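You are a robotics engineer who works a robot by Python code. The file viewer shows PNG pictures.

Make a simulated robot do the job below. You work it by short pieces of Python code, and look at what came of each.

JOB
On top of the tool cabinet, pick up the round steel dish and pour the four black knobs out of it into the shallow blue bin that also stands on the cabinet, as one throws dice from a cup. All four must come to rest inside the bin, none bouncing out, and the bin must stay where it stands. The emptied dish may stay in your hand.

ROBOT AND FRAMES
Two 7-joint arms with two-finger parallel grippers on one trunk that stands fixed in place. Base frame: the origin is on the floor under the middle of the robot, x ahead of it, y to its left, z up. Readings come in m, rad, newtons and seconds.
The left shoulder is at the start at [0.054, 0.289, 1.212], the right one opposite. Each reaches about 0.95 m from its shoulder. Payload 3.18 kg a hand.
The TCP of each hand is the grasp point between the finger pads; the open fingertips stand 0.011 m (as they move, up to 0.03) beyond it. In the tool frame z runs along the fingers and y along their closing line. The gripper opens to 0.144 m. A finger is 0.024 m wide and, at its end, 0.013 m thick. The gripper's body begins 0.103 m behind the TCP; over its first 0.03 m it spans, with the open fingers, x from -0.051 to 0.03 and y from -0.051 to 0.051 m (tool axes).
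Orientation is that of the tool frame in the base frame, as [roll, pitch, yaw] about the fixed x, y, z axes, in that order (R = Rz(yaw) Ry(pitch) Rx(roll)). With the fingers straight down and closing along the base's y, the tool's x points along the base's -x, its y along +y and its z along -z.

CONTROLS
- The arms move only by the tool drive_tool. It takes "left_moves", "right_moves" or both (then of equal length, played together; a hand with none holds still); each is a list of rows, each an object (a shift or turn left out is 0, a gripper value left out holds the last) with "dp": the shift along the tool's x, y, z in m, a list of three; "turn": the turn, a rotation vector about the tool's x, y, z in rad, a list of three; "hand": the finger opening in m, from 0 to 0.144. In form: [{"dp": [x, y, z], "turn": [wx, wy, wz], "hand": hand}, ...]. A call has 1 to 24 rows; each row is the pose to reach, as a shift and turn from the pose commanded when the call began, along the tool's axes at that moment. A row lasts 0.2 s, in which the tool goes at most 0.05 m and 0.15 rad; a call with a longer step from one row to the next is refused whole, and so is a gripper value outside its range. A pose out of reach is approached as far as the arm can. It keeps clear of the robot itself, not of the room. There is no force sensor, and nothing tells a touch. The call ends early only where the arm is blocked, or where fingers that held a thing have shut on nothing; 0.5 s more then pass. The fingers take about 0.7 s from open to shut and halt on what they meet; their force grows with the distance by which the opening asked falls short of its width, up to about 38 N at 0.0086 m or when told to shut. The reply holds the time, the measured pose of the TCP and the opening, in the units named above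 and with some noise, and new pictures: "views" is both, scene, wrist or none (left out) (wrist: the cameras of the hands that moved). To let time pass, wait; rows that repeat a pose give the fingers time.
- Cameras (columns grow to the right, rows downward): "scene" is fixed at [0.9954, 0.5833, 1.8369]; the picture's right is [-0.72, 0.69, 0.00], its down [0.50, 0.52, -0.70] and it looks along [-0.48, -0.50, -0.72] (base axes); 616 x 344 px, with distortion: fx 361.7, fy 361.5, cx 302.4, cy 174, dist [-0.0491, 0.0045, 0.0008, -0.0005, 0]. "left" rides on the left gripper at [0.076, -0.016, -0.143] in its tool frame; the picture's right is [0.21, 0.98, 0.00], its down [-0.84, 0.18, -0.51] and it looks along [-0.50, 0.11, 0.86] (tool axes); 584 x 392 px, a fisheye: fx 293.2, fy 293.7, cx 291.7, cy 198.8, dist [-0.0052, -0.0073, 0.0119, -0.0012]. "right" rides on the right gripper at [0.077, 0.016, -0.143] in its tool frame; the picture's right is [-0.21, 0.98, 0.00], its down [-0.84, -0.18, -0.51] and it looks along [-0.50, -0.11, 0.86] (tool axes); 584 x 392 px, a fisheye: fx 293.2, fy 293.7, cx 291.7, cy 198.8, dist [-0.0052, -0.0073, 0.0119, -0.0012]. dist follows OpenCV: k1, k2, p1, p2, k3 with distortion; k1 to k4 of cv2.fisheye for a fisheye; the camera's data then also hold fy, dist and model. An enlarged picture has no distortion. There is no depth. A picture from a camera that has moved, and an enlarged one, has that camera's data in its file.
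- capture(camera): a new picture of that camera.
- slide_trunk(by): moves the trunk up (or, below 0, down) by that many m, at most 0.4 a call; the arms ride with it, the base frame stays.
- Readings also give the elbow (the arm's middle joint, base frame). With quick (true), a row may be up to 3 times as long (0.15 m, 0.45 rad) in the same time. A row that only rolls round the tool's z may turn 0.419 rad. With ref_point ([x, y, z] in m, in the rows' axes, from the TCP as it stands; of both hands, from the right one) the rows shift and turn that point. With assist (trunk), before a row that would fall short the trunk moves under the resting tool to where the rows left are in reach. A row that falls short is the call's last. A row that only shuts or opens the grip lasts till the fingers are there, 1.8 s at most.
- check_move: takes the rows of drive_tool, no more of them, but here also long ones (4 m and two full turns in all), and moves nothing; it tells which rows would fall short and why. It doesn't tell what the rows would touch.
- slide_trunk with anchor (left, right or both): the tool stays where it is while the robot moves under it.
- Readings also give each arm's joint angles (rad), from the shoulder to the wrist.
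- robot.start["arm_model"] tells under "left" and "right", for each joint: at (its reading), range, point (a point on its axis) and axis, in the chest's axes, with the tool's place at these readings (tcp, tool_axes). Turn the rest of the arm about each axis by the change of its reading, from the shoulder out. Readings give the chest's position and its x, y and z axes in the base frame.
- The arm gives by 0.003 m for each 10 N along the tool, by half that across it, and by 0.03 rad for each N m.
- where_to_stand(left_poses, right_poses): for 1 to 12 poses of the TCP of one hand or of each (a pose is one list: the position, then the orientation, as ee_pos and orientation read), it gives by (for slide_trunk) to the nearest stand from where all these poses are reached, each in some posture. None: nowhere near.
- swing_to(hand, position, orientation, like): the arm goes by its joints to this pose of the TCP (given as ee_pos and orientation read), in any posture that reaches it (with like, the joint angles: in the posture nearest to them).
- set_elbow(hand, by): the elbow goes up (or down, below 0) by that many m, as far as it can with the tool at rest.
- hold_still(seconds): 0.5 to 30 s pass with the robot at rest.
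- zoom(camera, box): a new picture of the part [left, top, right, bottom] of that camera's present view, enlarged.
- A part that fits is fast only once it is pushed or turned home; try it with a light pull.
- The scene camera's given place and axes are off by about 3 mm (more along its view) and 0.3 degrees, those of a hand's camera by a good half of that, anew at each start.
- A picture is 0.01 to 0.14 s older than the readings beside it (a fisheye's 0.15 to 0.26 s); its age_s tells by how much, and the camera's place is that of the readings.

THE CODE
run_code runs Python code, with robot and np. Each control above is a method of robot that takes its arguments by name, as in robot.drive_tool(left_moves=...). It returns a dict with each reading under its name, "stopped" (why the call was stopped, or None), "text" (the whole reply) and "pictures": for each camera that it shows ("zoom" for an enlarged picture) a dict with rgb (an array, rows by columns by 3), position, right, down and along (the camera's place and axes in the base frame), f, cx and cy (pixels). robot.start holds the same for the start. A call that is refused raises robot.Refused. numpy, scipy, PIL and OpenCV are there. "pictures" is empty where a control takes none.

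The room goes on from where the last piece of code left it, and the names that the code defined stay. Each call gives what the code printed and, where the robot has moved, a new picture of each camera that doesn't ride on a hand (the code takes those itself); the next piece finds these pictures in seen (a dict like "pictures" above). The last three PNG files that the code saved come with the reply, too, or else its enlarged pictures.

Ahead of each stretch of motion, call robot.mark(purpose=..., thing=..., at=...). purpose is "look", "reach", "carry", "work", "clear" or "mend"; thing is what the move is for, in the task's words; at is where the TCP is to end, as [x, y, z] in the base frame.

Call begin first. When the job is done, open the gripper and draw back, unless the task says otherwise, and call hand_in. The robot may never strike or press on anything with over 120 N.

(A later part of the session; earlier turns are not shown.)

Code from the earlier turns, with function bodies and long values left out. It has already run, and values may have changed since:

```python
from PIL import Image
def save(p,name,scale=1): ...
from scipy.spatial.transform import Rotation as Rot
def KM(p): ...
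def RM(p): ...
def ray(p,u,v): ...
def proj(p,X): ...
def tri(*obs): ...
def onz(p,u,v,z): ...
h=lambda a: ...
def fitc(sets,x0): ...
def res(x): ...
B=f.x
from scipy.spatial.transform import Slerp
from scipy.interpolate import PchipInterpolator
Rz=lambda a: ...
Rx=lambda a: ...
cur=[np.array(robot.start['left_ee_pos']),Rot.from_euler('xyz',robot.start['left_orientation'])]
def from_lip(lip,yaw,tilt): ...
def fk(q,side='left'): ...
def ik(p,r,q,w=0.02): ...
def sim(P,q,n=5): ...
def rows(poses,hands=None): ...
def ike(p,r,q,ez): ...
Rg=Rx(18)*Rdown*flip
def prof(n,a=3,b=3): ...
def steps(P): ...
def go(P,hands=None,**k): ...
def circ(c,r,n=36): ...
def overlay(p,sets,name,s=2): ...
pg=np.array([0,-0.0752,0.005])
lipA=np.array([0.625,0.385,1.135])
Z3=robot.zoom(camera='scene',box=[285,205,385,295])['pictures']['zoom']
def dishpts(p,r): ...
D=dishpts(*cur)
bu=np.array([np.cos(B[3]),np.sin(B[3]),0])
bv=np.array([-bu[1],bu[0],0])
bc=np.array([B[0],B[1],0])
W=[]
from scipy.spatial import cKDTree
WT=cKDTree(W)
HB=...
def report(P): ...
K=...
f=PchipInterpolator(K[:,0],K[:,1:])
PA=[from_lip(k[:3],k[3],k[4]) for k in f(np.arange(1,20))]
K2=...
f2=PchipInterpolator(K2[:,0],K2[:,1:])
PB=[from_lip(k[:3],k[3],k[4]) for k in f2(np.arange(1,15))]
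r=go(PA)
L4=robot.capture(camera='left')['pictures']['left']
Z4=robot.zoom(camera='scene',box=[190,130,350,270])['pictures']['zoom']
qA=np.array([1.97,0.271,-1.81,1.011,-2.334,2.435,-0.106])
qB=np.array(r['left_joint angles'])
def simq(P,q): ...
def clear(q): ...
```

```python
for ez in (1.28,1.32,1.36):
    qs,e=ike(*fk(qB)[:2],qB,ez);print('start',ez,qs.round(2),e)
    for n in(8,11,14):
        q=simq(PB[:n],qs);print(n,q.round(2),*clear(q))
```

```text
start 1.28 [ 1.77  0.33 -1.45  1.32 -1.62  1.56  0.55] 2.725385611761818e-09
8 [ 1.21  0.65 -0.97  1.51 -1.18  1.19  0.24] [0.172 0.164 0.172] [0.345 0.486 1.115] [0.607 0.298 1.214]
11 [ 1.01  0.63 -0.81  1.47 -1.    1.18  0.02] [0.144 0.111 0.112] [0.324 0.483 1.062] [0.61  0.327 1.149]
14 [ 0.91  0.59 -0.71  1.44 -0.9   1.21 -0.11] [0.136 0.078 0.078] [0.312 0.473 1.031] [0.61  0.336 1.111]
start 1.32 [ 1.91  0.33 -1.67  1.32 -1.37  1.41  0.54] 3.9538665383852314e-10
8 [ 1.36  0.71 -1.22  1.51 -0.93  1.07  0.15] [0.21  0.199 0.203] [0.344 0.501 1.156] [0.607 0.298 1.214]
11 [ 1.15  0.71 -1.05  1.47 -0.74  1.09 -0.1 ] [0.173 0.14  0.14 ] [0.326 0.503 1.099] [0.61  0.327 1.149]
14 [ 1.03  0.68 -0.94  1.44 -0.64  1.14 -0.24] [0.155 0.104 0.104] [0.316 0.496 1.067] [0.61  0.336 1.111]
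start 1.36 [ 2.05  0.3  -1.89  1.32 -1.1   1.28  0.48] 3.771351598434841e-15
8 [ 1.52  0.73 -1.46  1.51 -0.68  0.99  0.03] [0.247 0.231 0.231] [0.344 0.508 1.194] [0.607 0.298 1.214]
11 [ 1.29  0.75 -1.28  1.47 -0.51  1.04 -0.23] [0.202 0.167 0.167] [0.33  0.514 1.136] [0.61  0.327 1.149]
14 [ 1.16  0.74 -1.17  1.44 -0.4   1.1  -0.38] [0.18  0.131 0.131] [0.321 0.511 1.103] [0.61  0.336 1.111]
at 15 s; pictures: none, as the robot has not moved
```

```python
robot.mark(purpose='work',thing='pour the four black knobs into the shallow blue bin',at=PB[-1][0].tolist())
r=robot.set_elbow(hand='left',by=0.17);print(r['text'])
qs=np.array(r['left_joint angles']);cl=clear(simq(PB,qs));print(cl)
ck=robot.check_move(left_moves=rows(PB))['text'];print(ck)
if cl[0].min()>0.11 and ck.startswith('every') and np.linalg.norm(np.array(r['left_ee_pos'])-cur[0])<.005:
    r=go(PB)
L5=robot.capture(camera='left')['pictures']['left'];save(L5,'a.png',2)
Z5=robot.zoom(camera='scene',box=[190,130,350,270])['pictures']['zoom'];save(Z5,'b.png',2)
Z6=robot.zoom(camera='right',box=[265,115,445,295])['pictures']['zoom'];save(Z6,'c.png',2)
```

```text
clock: 16.7
left_ee_pos: [0.5988, -0.0197, 1.1458]
left_orientation: [2.581, -0.002, 0.0]
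left_gripper_width: 0.0056
left_joint angles: [2.021, 0.307, -1.855, 1.323, -1.141, 1.29, 0.497]
left_elbow: [0.3814, 0.3675, 1.3524]
right_ee_pos: [0.3396, -0.0455, 1.38]
right_orientation: [3.141, 0.0, 3.139]
right_gripper_width: 0.1438
right_joint angles: [2.527, 0.253, -1.527, 1.468, -1.571, 2.407, -2.663]
right_elbow: [0.2656, -0.3475, 1.503]
trunk travel left (down, up): [-0.292, 0.078]
chest position: [0.0337, 0.0005, 1.2127]
chest axes: [[0.9999, 0.0, -0.0168], [0.0, 1.0, 0.0001], [0.0168, -0.0001, 0.9999]]
(array([0.176, 0.127, 0.127]), array([0.321, 0.509, 1.097]), array([0.61 , 0.336, 1.111]))
every row is in reach
clock: 20.0
left_ee_pos: [0.6099, 0.0925, 1.1625]
left_orientation: [1.364, 0.0, 0.0]
left_gripper_width: 0.0056
left_joint angles: [1.145, 0.735, -1.145, 1.445, -0.433, 1.103, -0.361]
left_elbow: [0.3222, 0.5123, 1.0974]
right_ee_pos: [0.3402, -0.0455, 1.3799]
right_orientation: [3.141, 0.0, 3.139]
right_gripper_width: 0.1436
right_joint angles: [2.532, 0.251, -1.529, 1.463, -1.571, 2.41, -2.67]
right_elbow: [0.2639, -0.3493, 1.5046]
left joints allow a turn about the tool's z of: [2.967, -4.189]
trunk travel left (down, up): [-0.292, 0.078]
chest position: [0.0348, -0.0001, 1.2111]
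chest axes: [[0.9998, 0.0, -0.0185], [0.0, 1.0, 0.0001], [0.0185, -0.0001, 0.9998]]
at 21 s; pictures: scene, a.png, b.png, c.png
```

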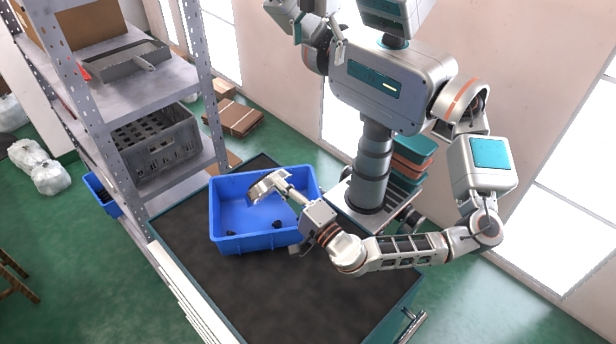

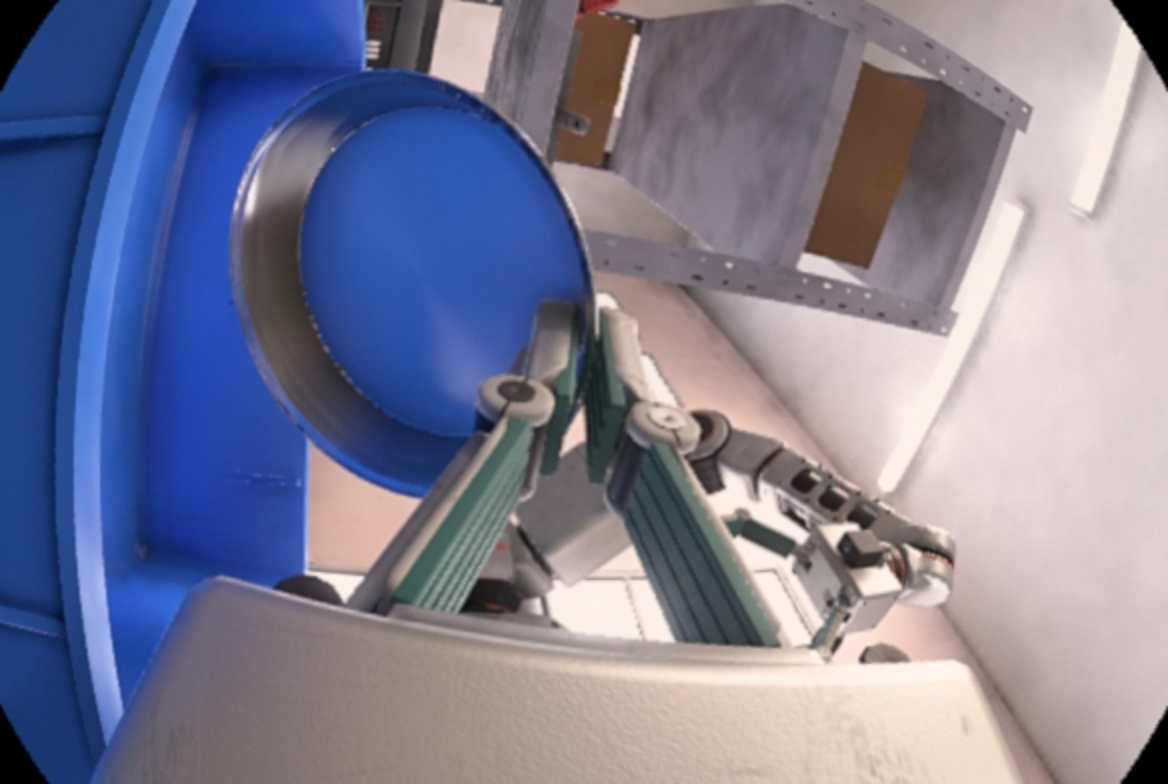

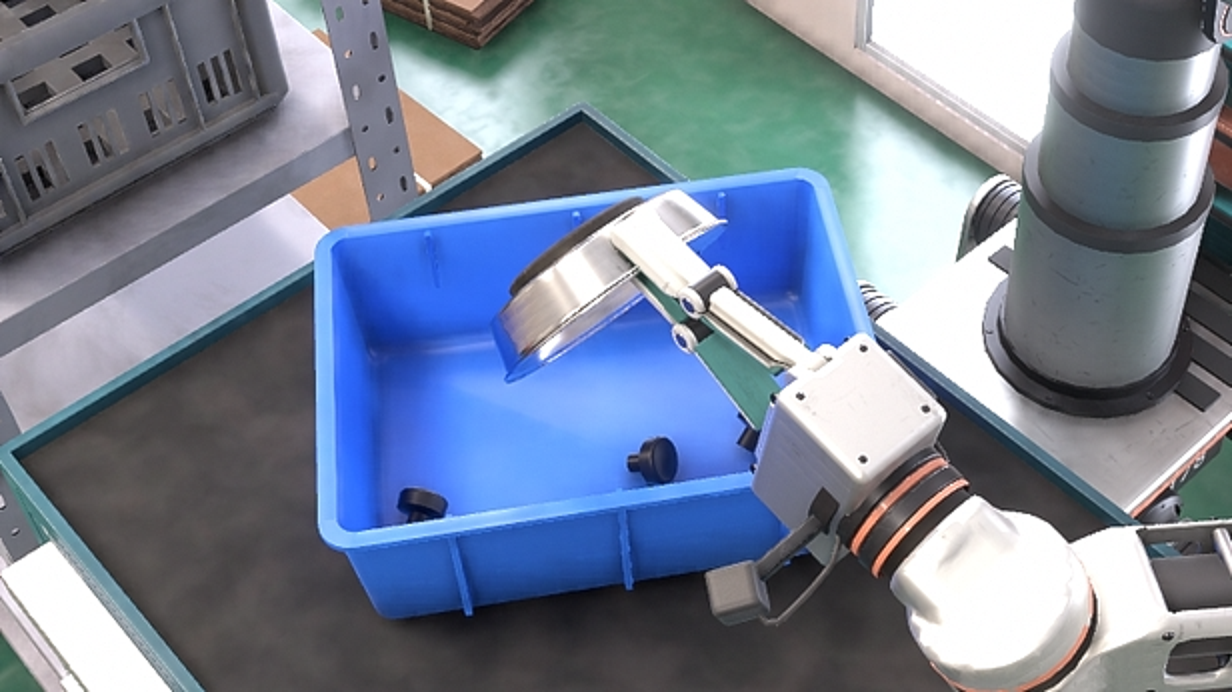

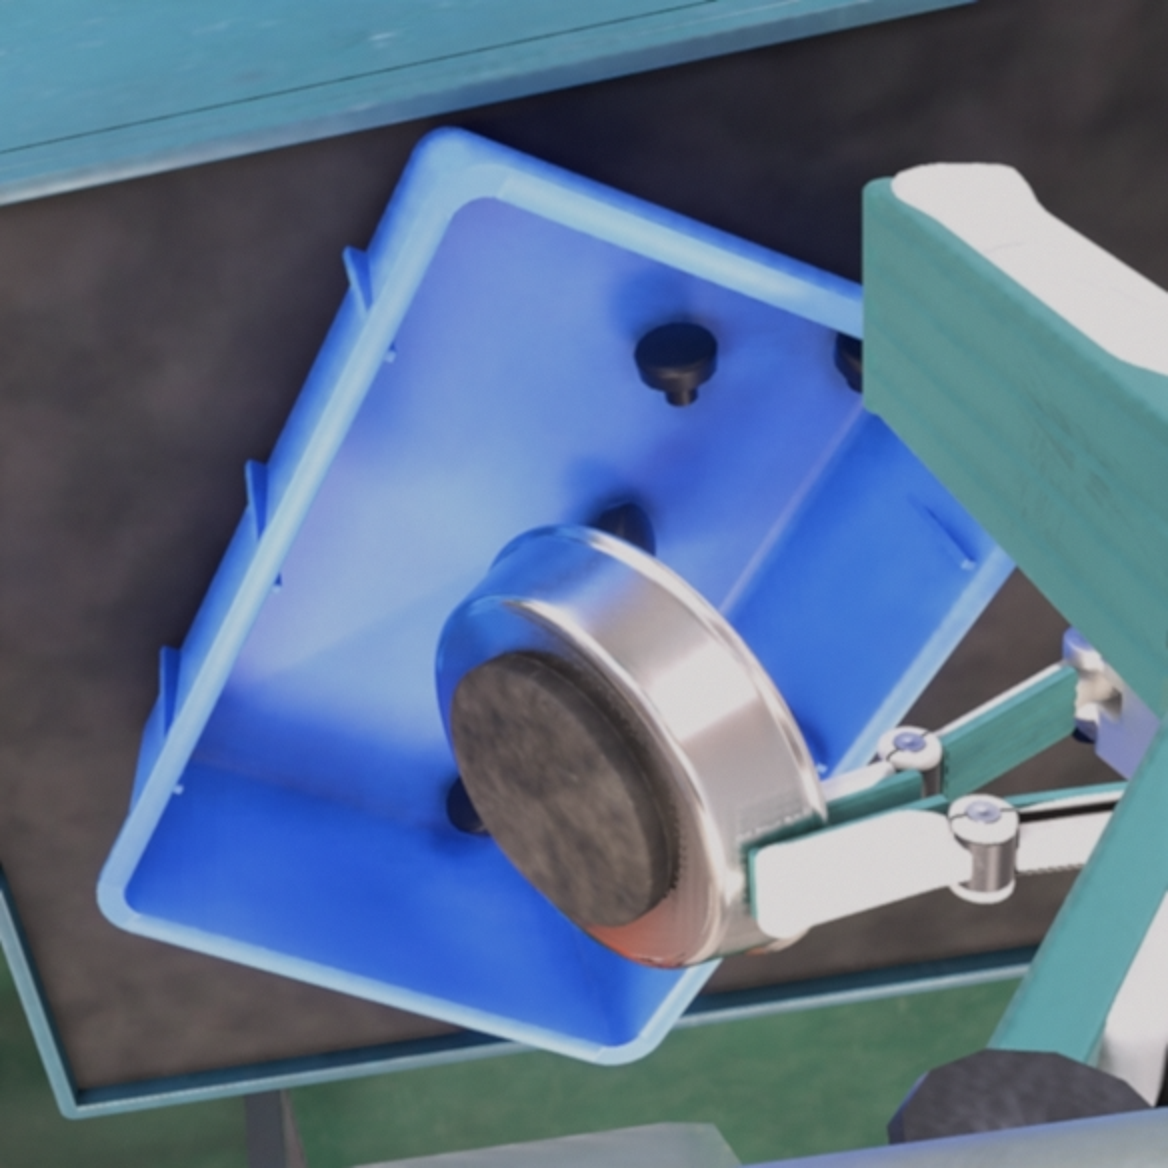

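```python
p0,r0=cur;E=from_lip([.60,.42,1.19],0,0);c1=p0+[0,0.02,.10]
sl=Slerp([0,1],Rot.concatenate([r0,E[1]]))
PC=[((1-s)**2*p0+2*s*(1-s)*c1+s*s*E[0],sl(min(s,1))) for s in prof(18,2,3)]
report(PC);print(steps(PC))
q=np.array(r['left_joint angles']);print(clear(simq(PC[:9],q)),clear(simq(PC,q)))
ck=robot.check_move(left_moves=rows(PC))['text'];print(ck)
if ck.startswith('every'):
    robot.mark(purpose='clear',thing='emptied steel dish, away from the bin',at=E[0].tolist())
    r=go(PC)
    Z7=robot.zoom(camera='scene',box=[195,150,345,270])['pictures']['zoom'];save(Z7,'b.png',2)
    Z8=robot.zoom(camera='right',box=[265,115,445,295])['pictures']['zoom'];save(Z8,'c.png',2)
    save(robot.capture(camera='left')['pictures']['left'],'a.png',2)
```

```text
lip [0.61  0.018 1.037] uv 0.005 -0.018 tilt 117 dish-bin 0.056 low 1.037 hand-bin 0.031
lip [0.61  0.032 1.039] uv -0.003 -0.006 tilt 112 dish-bin 0.064 low 1.039 hand-bin 0.051
lip [0.61  0.055 1.042] uv -0.016 0.014 tilt 105 dish-bin 0.054 low 1.042 hand-bin 0.078
lip [0.61  0.081 1.047] uv -0.03 0.035 tilt 97 dish-bin 0.041 low 1.047 hand-bin 0.102
lip [0.609 0.108 1.054] uv -0.045 0.057 tilt 89 dish-bin 0.027 low 1.054 hand-bin 0.126
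lip [0.609 0.136 1.061] uv -0.06 0.081 tilt 81 dish-bin 0.013 low 1.061 hand-bin 0.132
lip [0.609 0.165 1.07 ] uv -0.076 0.105 tilt 74 dish-bin 0.011 low 1.07 hand-bin 0.132
lip [0.608 0.194 1.08 ] uv -0.093 0.129 tilt 66 dish-bin 0.019 low 1.078 hand-bin 0.13
lip [0.607 0.223 1.092] uv -0.109 0.153 tilt 58 dish-bin 0.026 low 1.085 hand-bin 0.129
lip [0.607 0.253 1.104] uv -0.125 0.178 tilt 50 dish-bin 0.038 low 1.093 hand-bin 0.129
lip [0.606 0.281 1.117] uv -0.142 0.201 tilt 43 dish-bin 0.053 low 1.102 hand-bin 0.129
lip [0.605 0.309 1.131] uv -0.158 0.224 tilt 35 dish-bin 0.069 low 1.109 hand-bin 0.127
lip [0.604 0.336 1.145] uv -0.173 0.247 tilt 27 dish-bin 0.085 low 1.117 hand-bin 0.127
lip [0.603 0.362 1.158] uv -0.188 0.268 tilt 19 dish-bin 0.097 low 1.125 hand-bin 0.124
lip [0.602 0.386 1.172] uv -0.202 0.287 tilt 12 dish-bin 0.105 low 1.133 hand-bin 0.119
lip [0.601 0.404 1.181] uv -0.212 0.301 tilt 6 dish-bin 0.113 low 1.14 hand-bin 0.117
lip [0.6   0.415 1.187] uv -0.219 0.31 tilt 2 dish-bin 0.119 low 1.144 hand-bin 0.117
lip [0.6  0.42 1.19] uv -0.222 0.315 tilt 0 dish-bin 0.122 low 1.146 hand-bin 0.117
(np.float64(0.01925074853193512), 0.13512226467052907)
(array([0.376, 0.381, 0.398]), array([0.332, 0.488, 1.335]), array([0.607, 0.31 , 1.414])) (array([0.436, 0.483, 0.466]), array([0.321, 0.382, 1.441]), array([0.6  , 0.192, 1.434]))
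every row is in reach
clock: 26.7
left_ee_pos: [0.6017, 0.2697, 1.1943]
left_orientation: [-2.837, -0.001, 0.002]
left_gripper_width: 0.0056
left_joint angles: [2.354, 0.333, -2.255, 1.29, -1.714, 2.058, -0.03]
left_elbow: [0.3205, 0.3842, 1.4418]
right_ee_pos: [0.3401, -0.0454, 1.3798]
right_orientation: [3.141, 0.0, 3.139]
right_gripper_width: 0.1436
right_joint angles: [2.531, 0.251, -1.529, 1.463, -1.571, 2.41, -2.669]
right_elbow: [0.2638, -0.3489, 1.5028]
left joints allow a turn about the tool's z of: [2.967, -3.491]
trunk travel left (down, up): [-0.292, 0.078]
chest position: [0.0348, -0.0, 1.2113]
chest axes: [[0.9998, 0.0, -0.0184], [0.0, 1.0, 0.0], [0.0184, 0.0, 0.9998]]
at 27 s; pictures: scene, b.png, c.png, a.png
```

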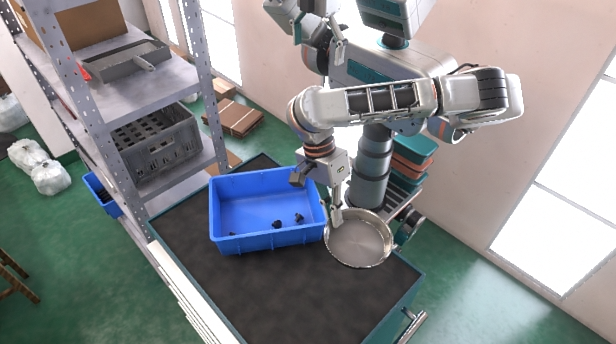

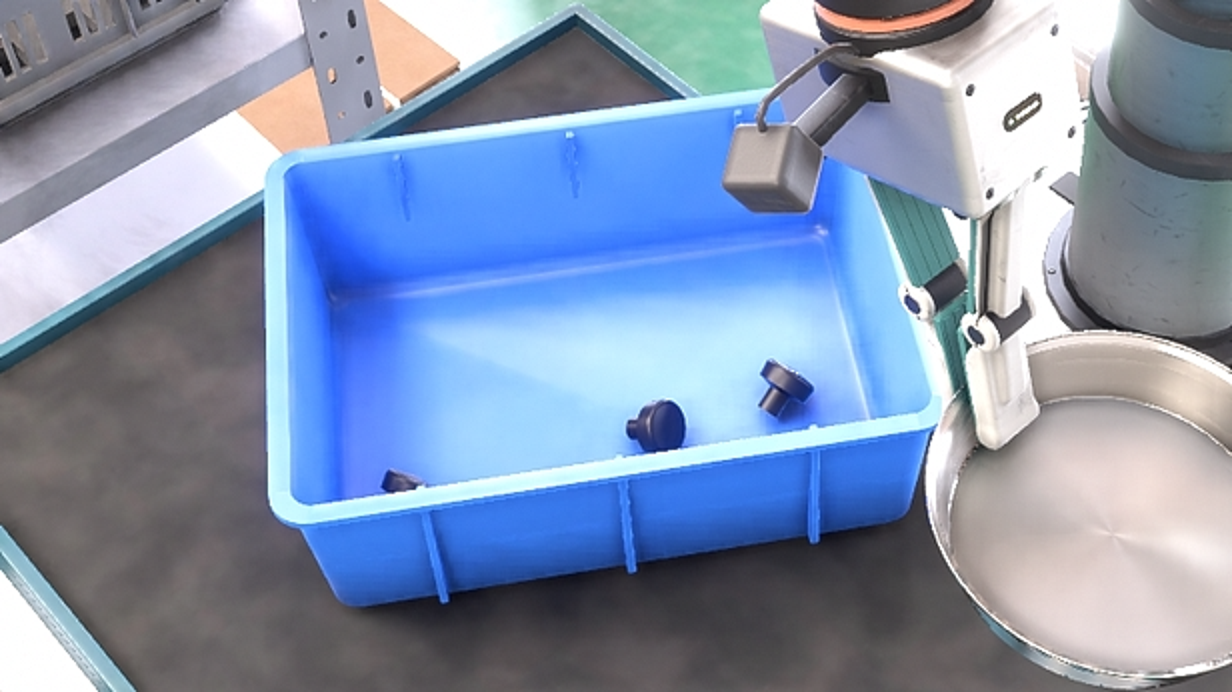

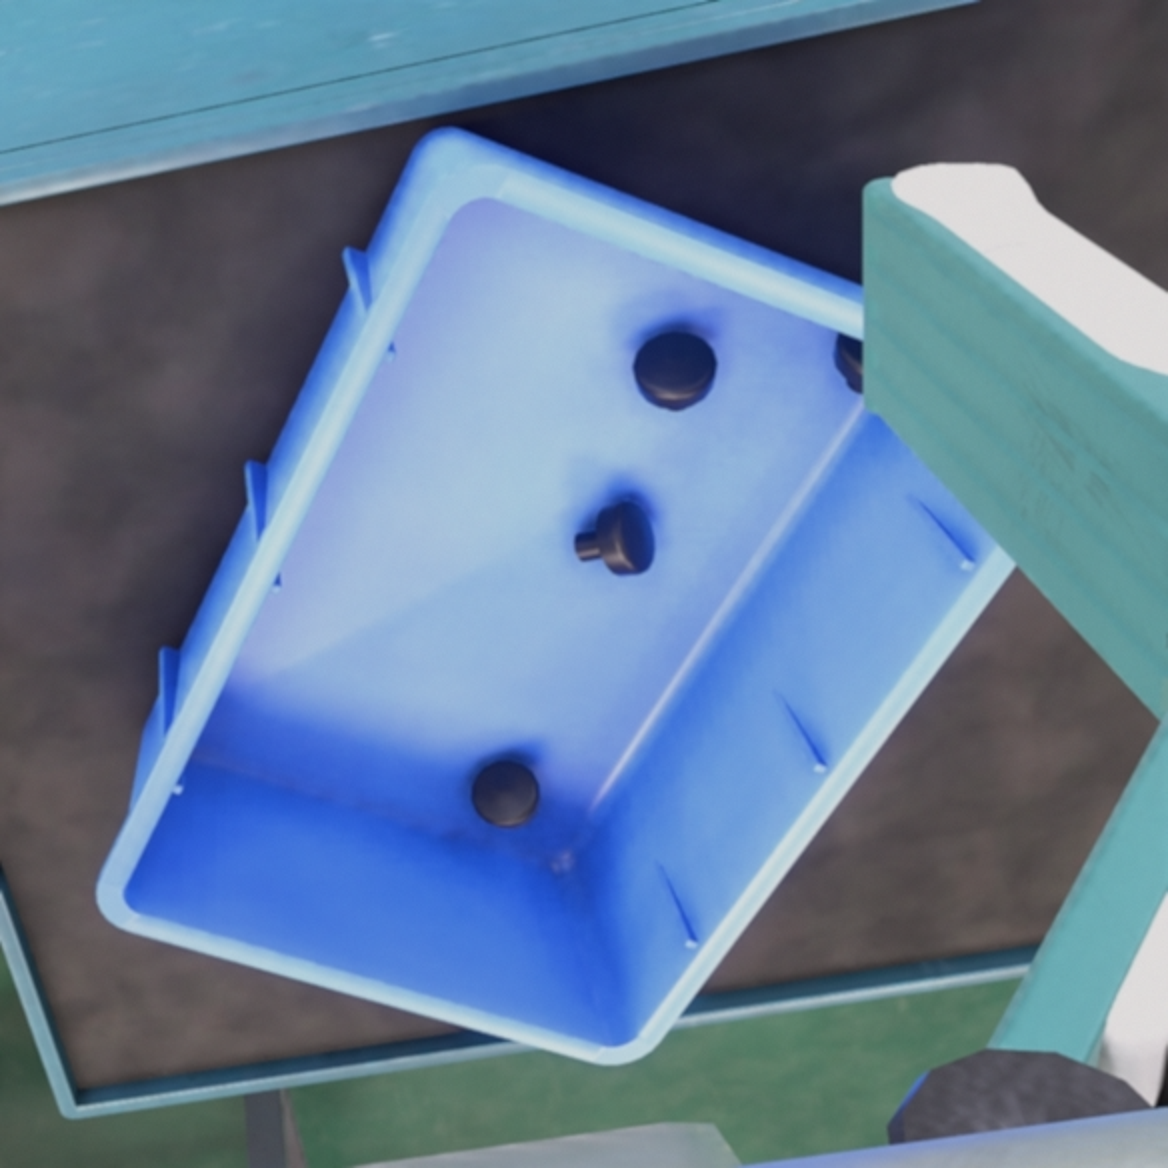

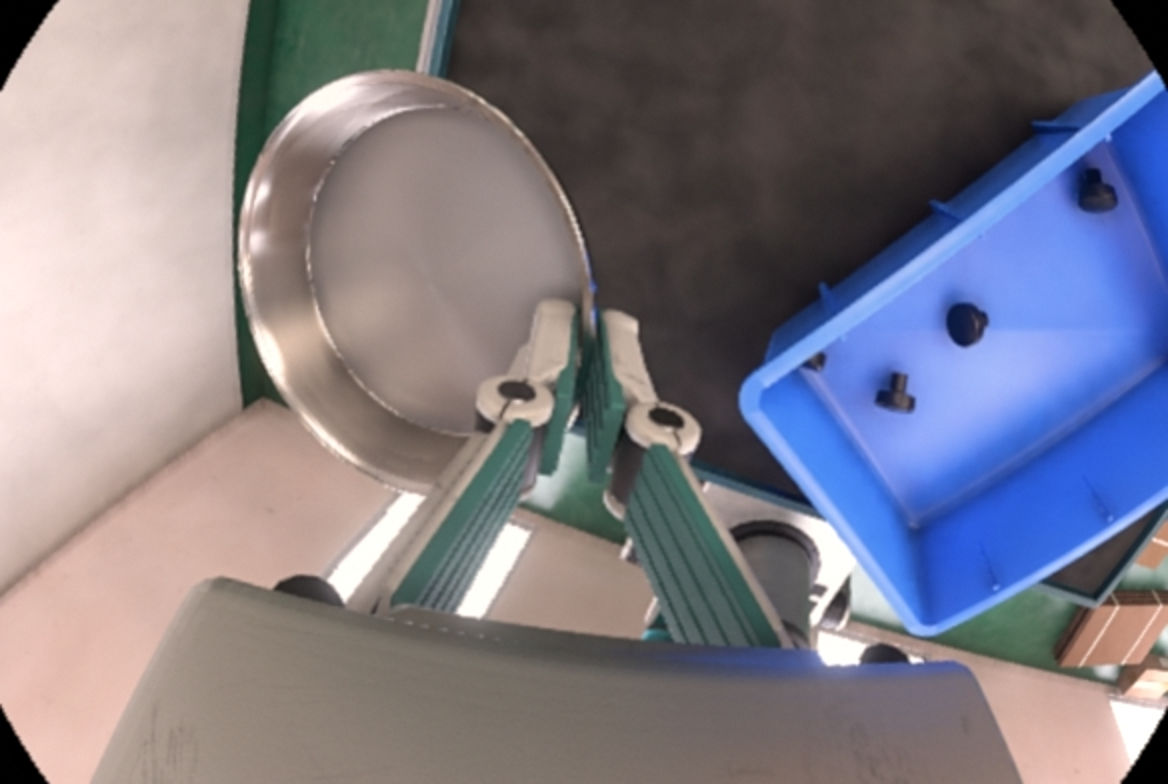

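```python
Za=robot.zoom(camera='right',box=[265,115,445,295])['pictures']['zoom']
print(robot.hold_still(seconds=1.0)['clock'])
Zc=robot.zoom(camera='right',box=[265,115,445,295])['pictures']['zoom']
Image.fromarray(np.hstack([z['rgb'][130:450,200:460] for z in (Z8,Za,Zc)])).resize((1560,640),Image.BICUBIC).save('a.png')
```

```text
27.7
at 28 s; pictures: scene, a.png
```

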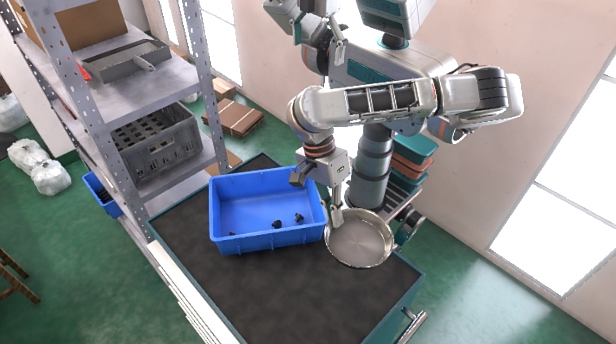

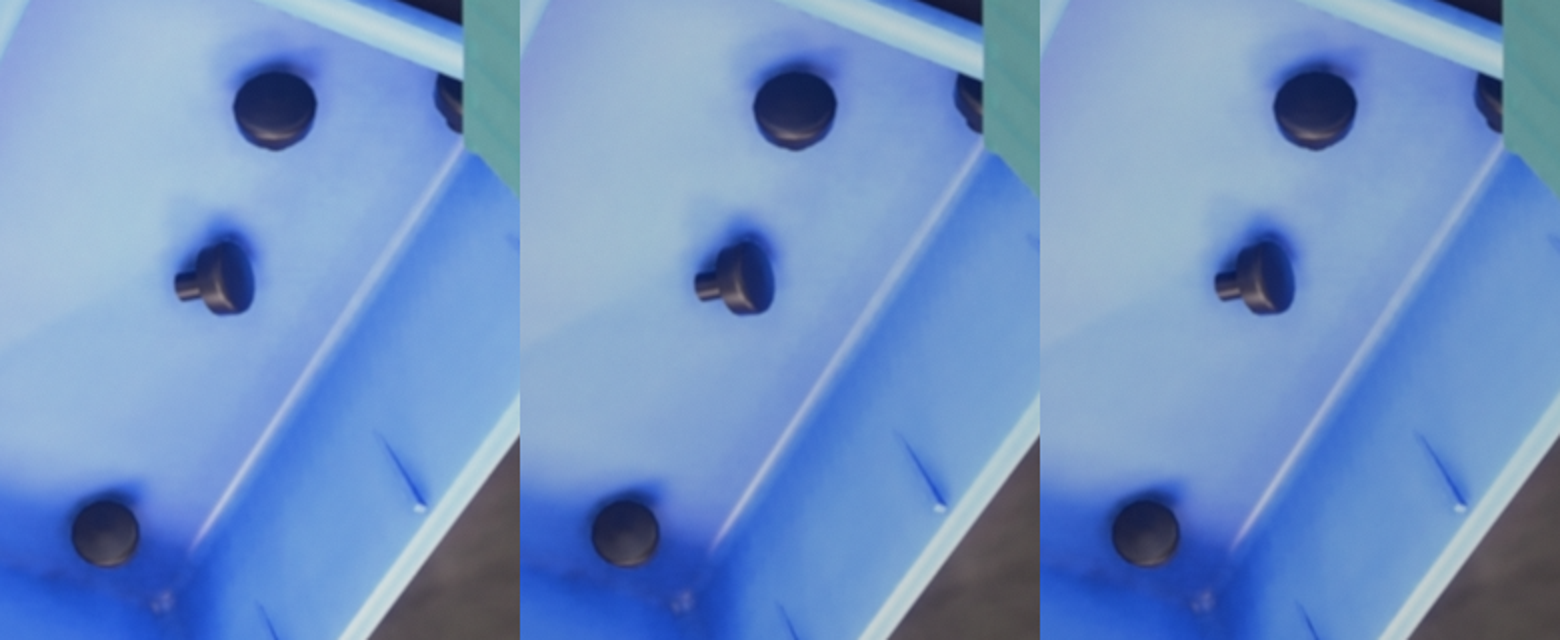

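Request:
hand_in()

```text
Handed in.
```

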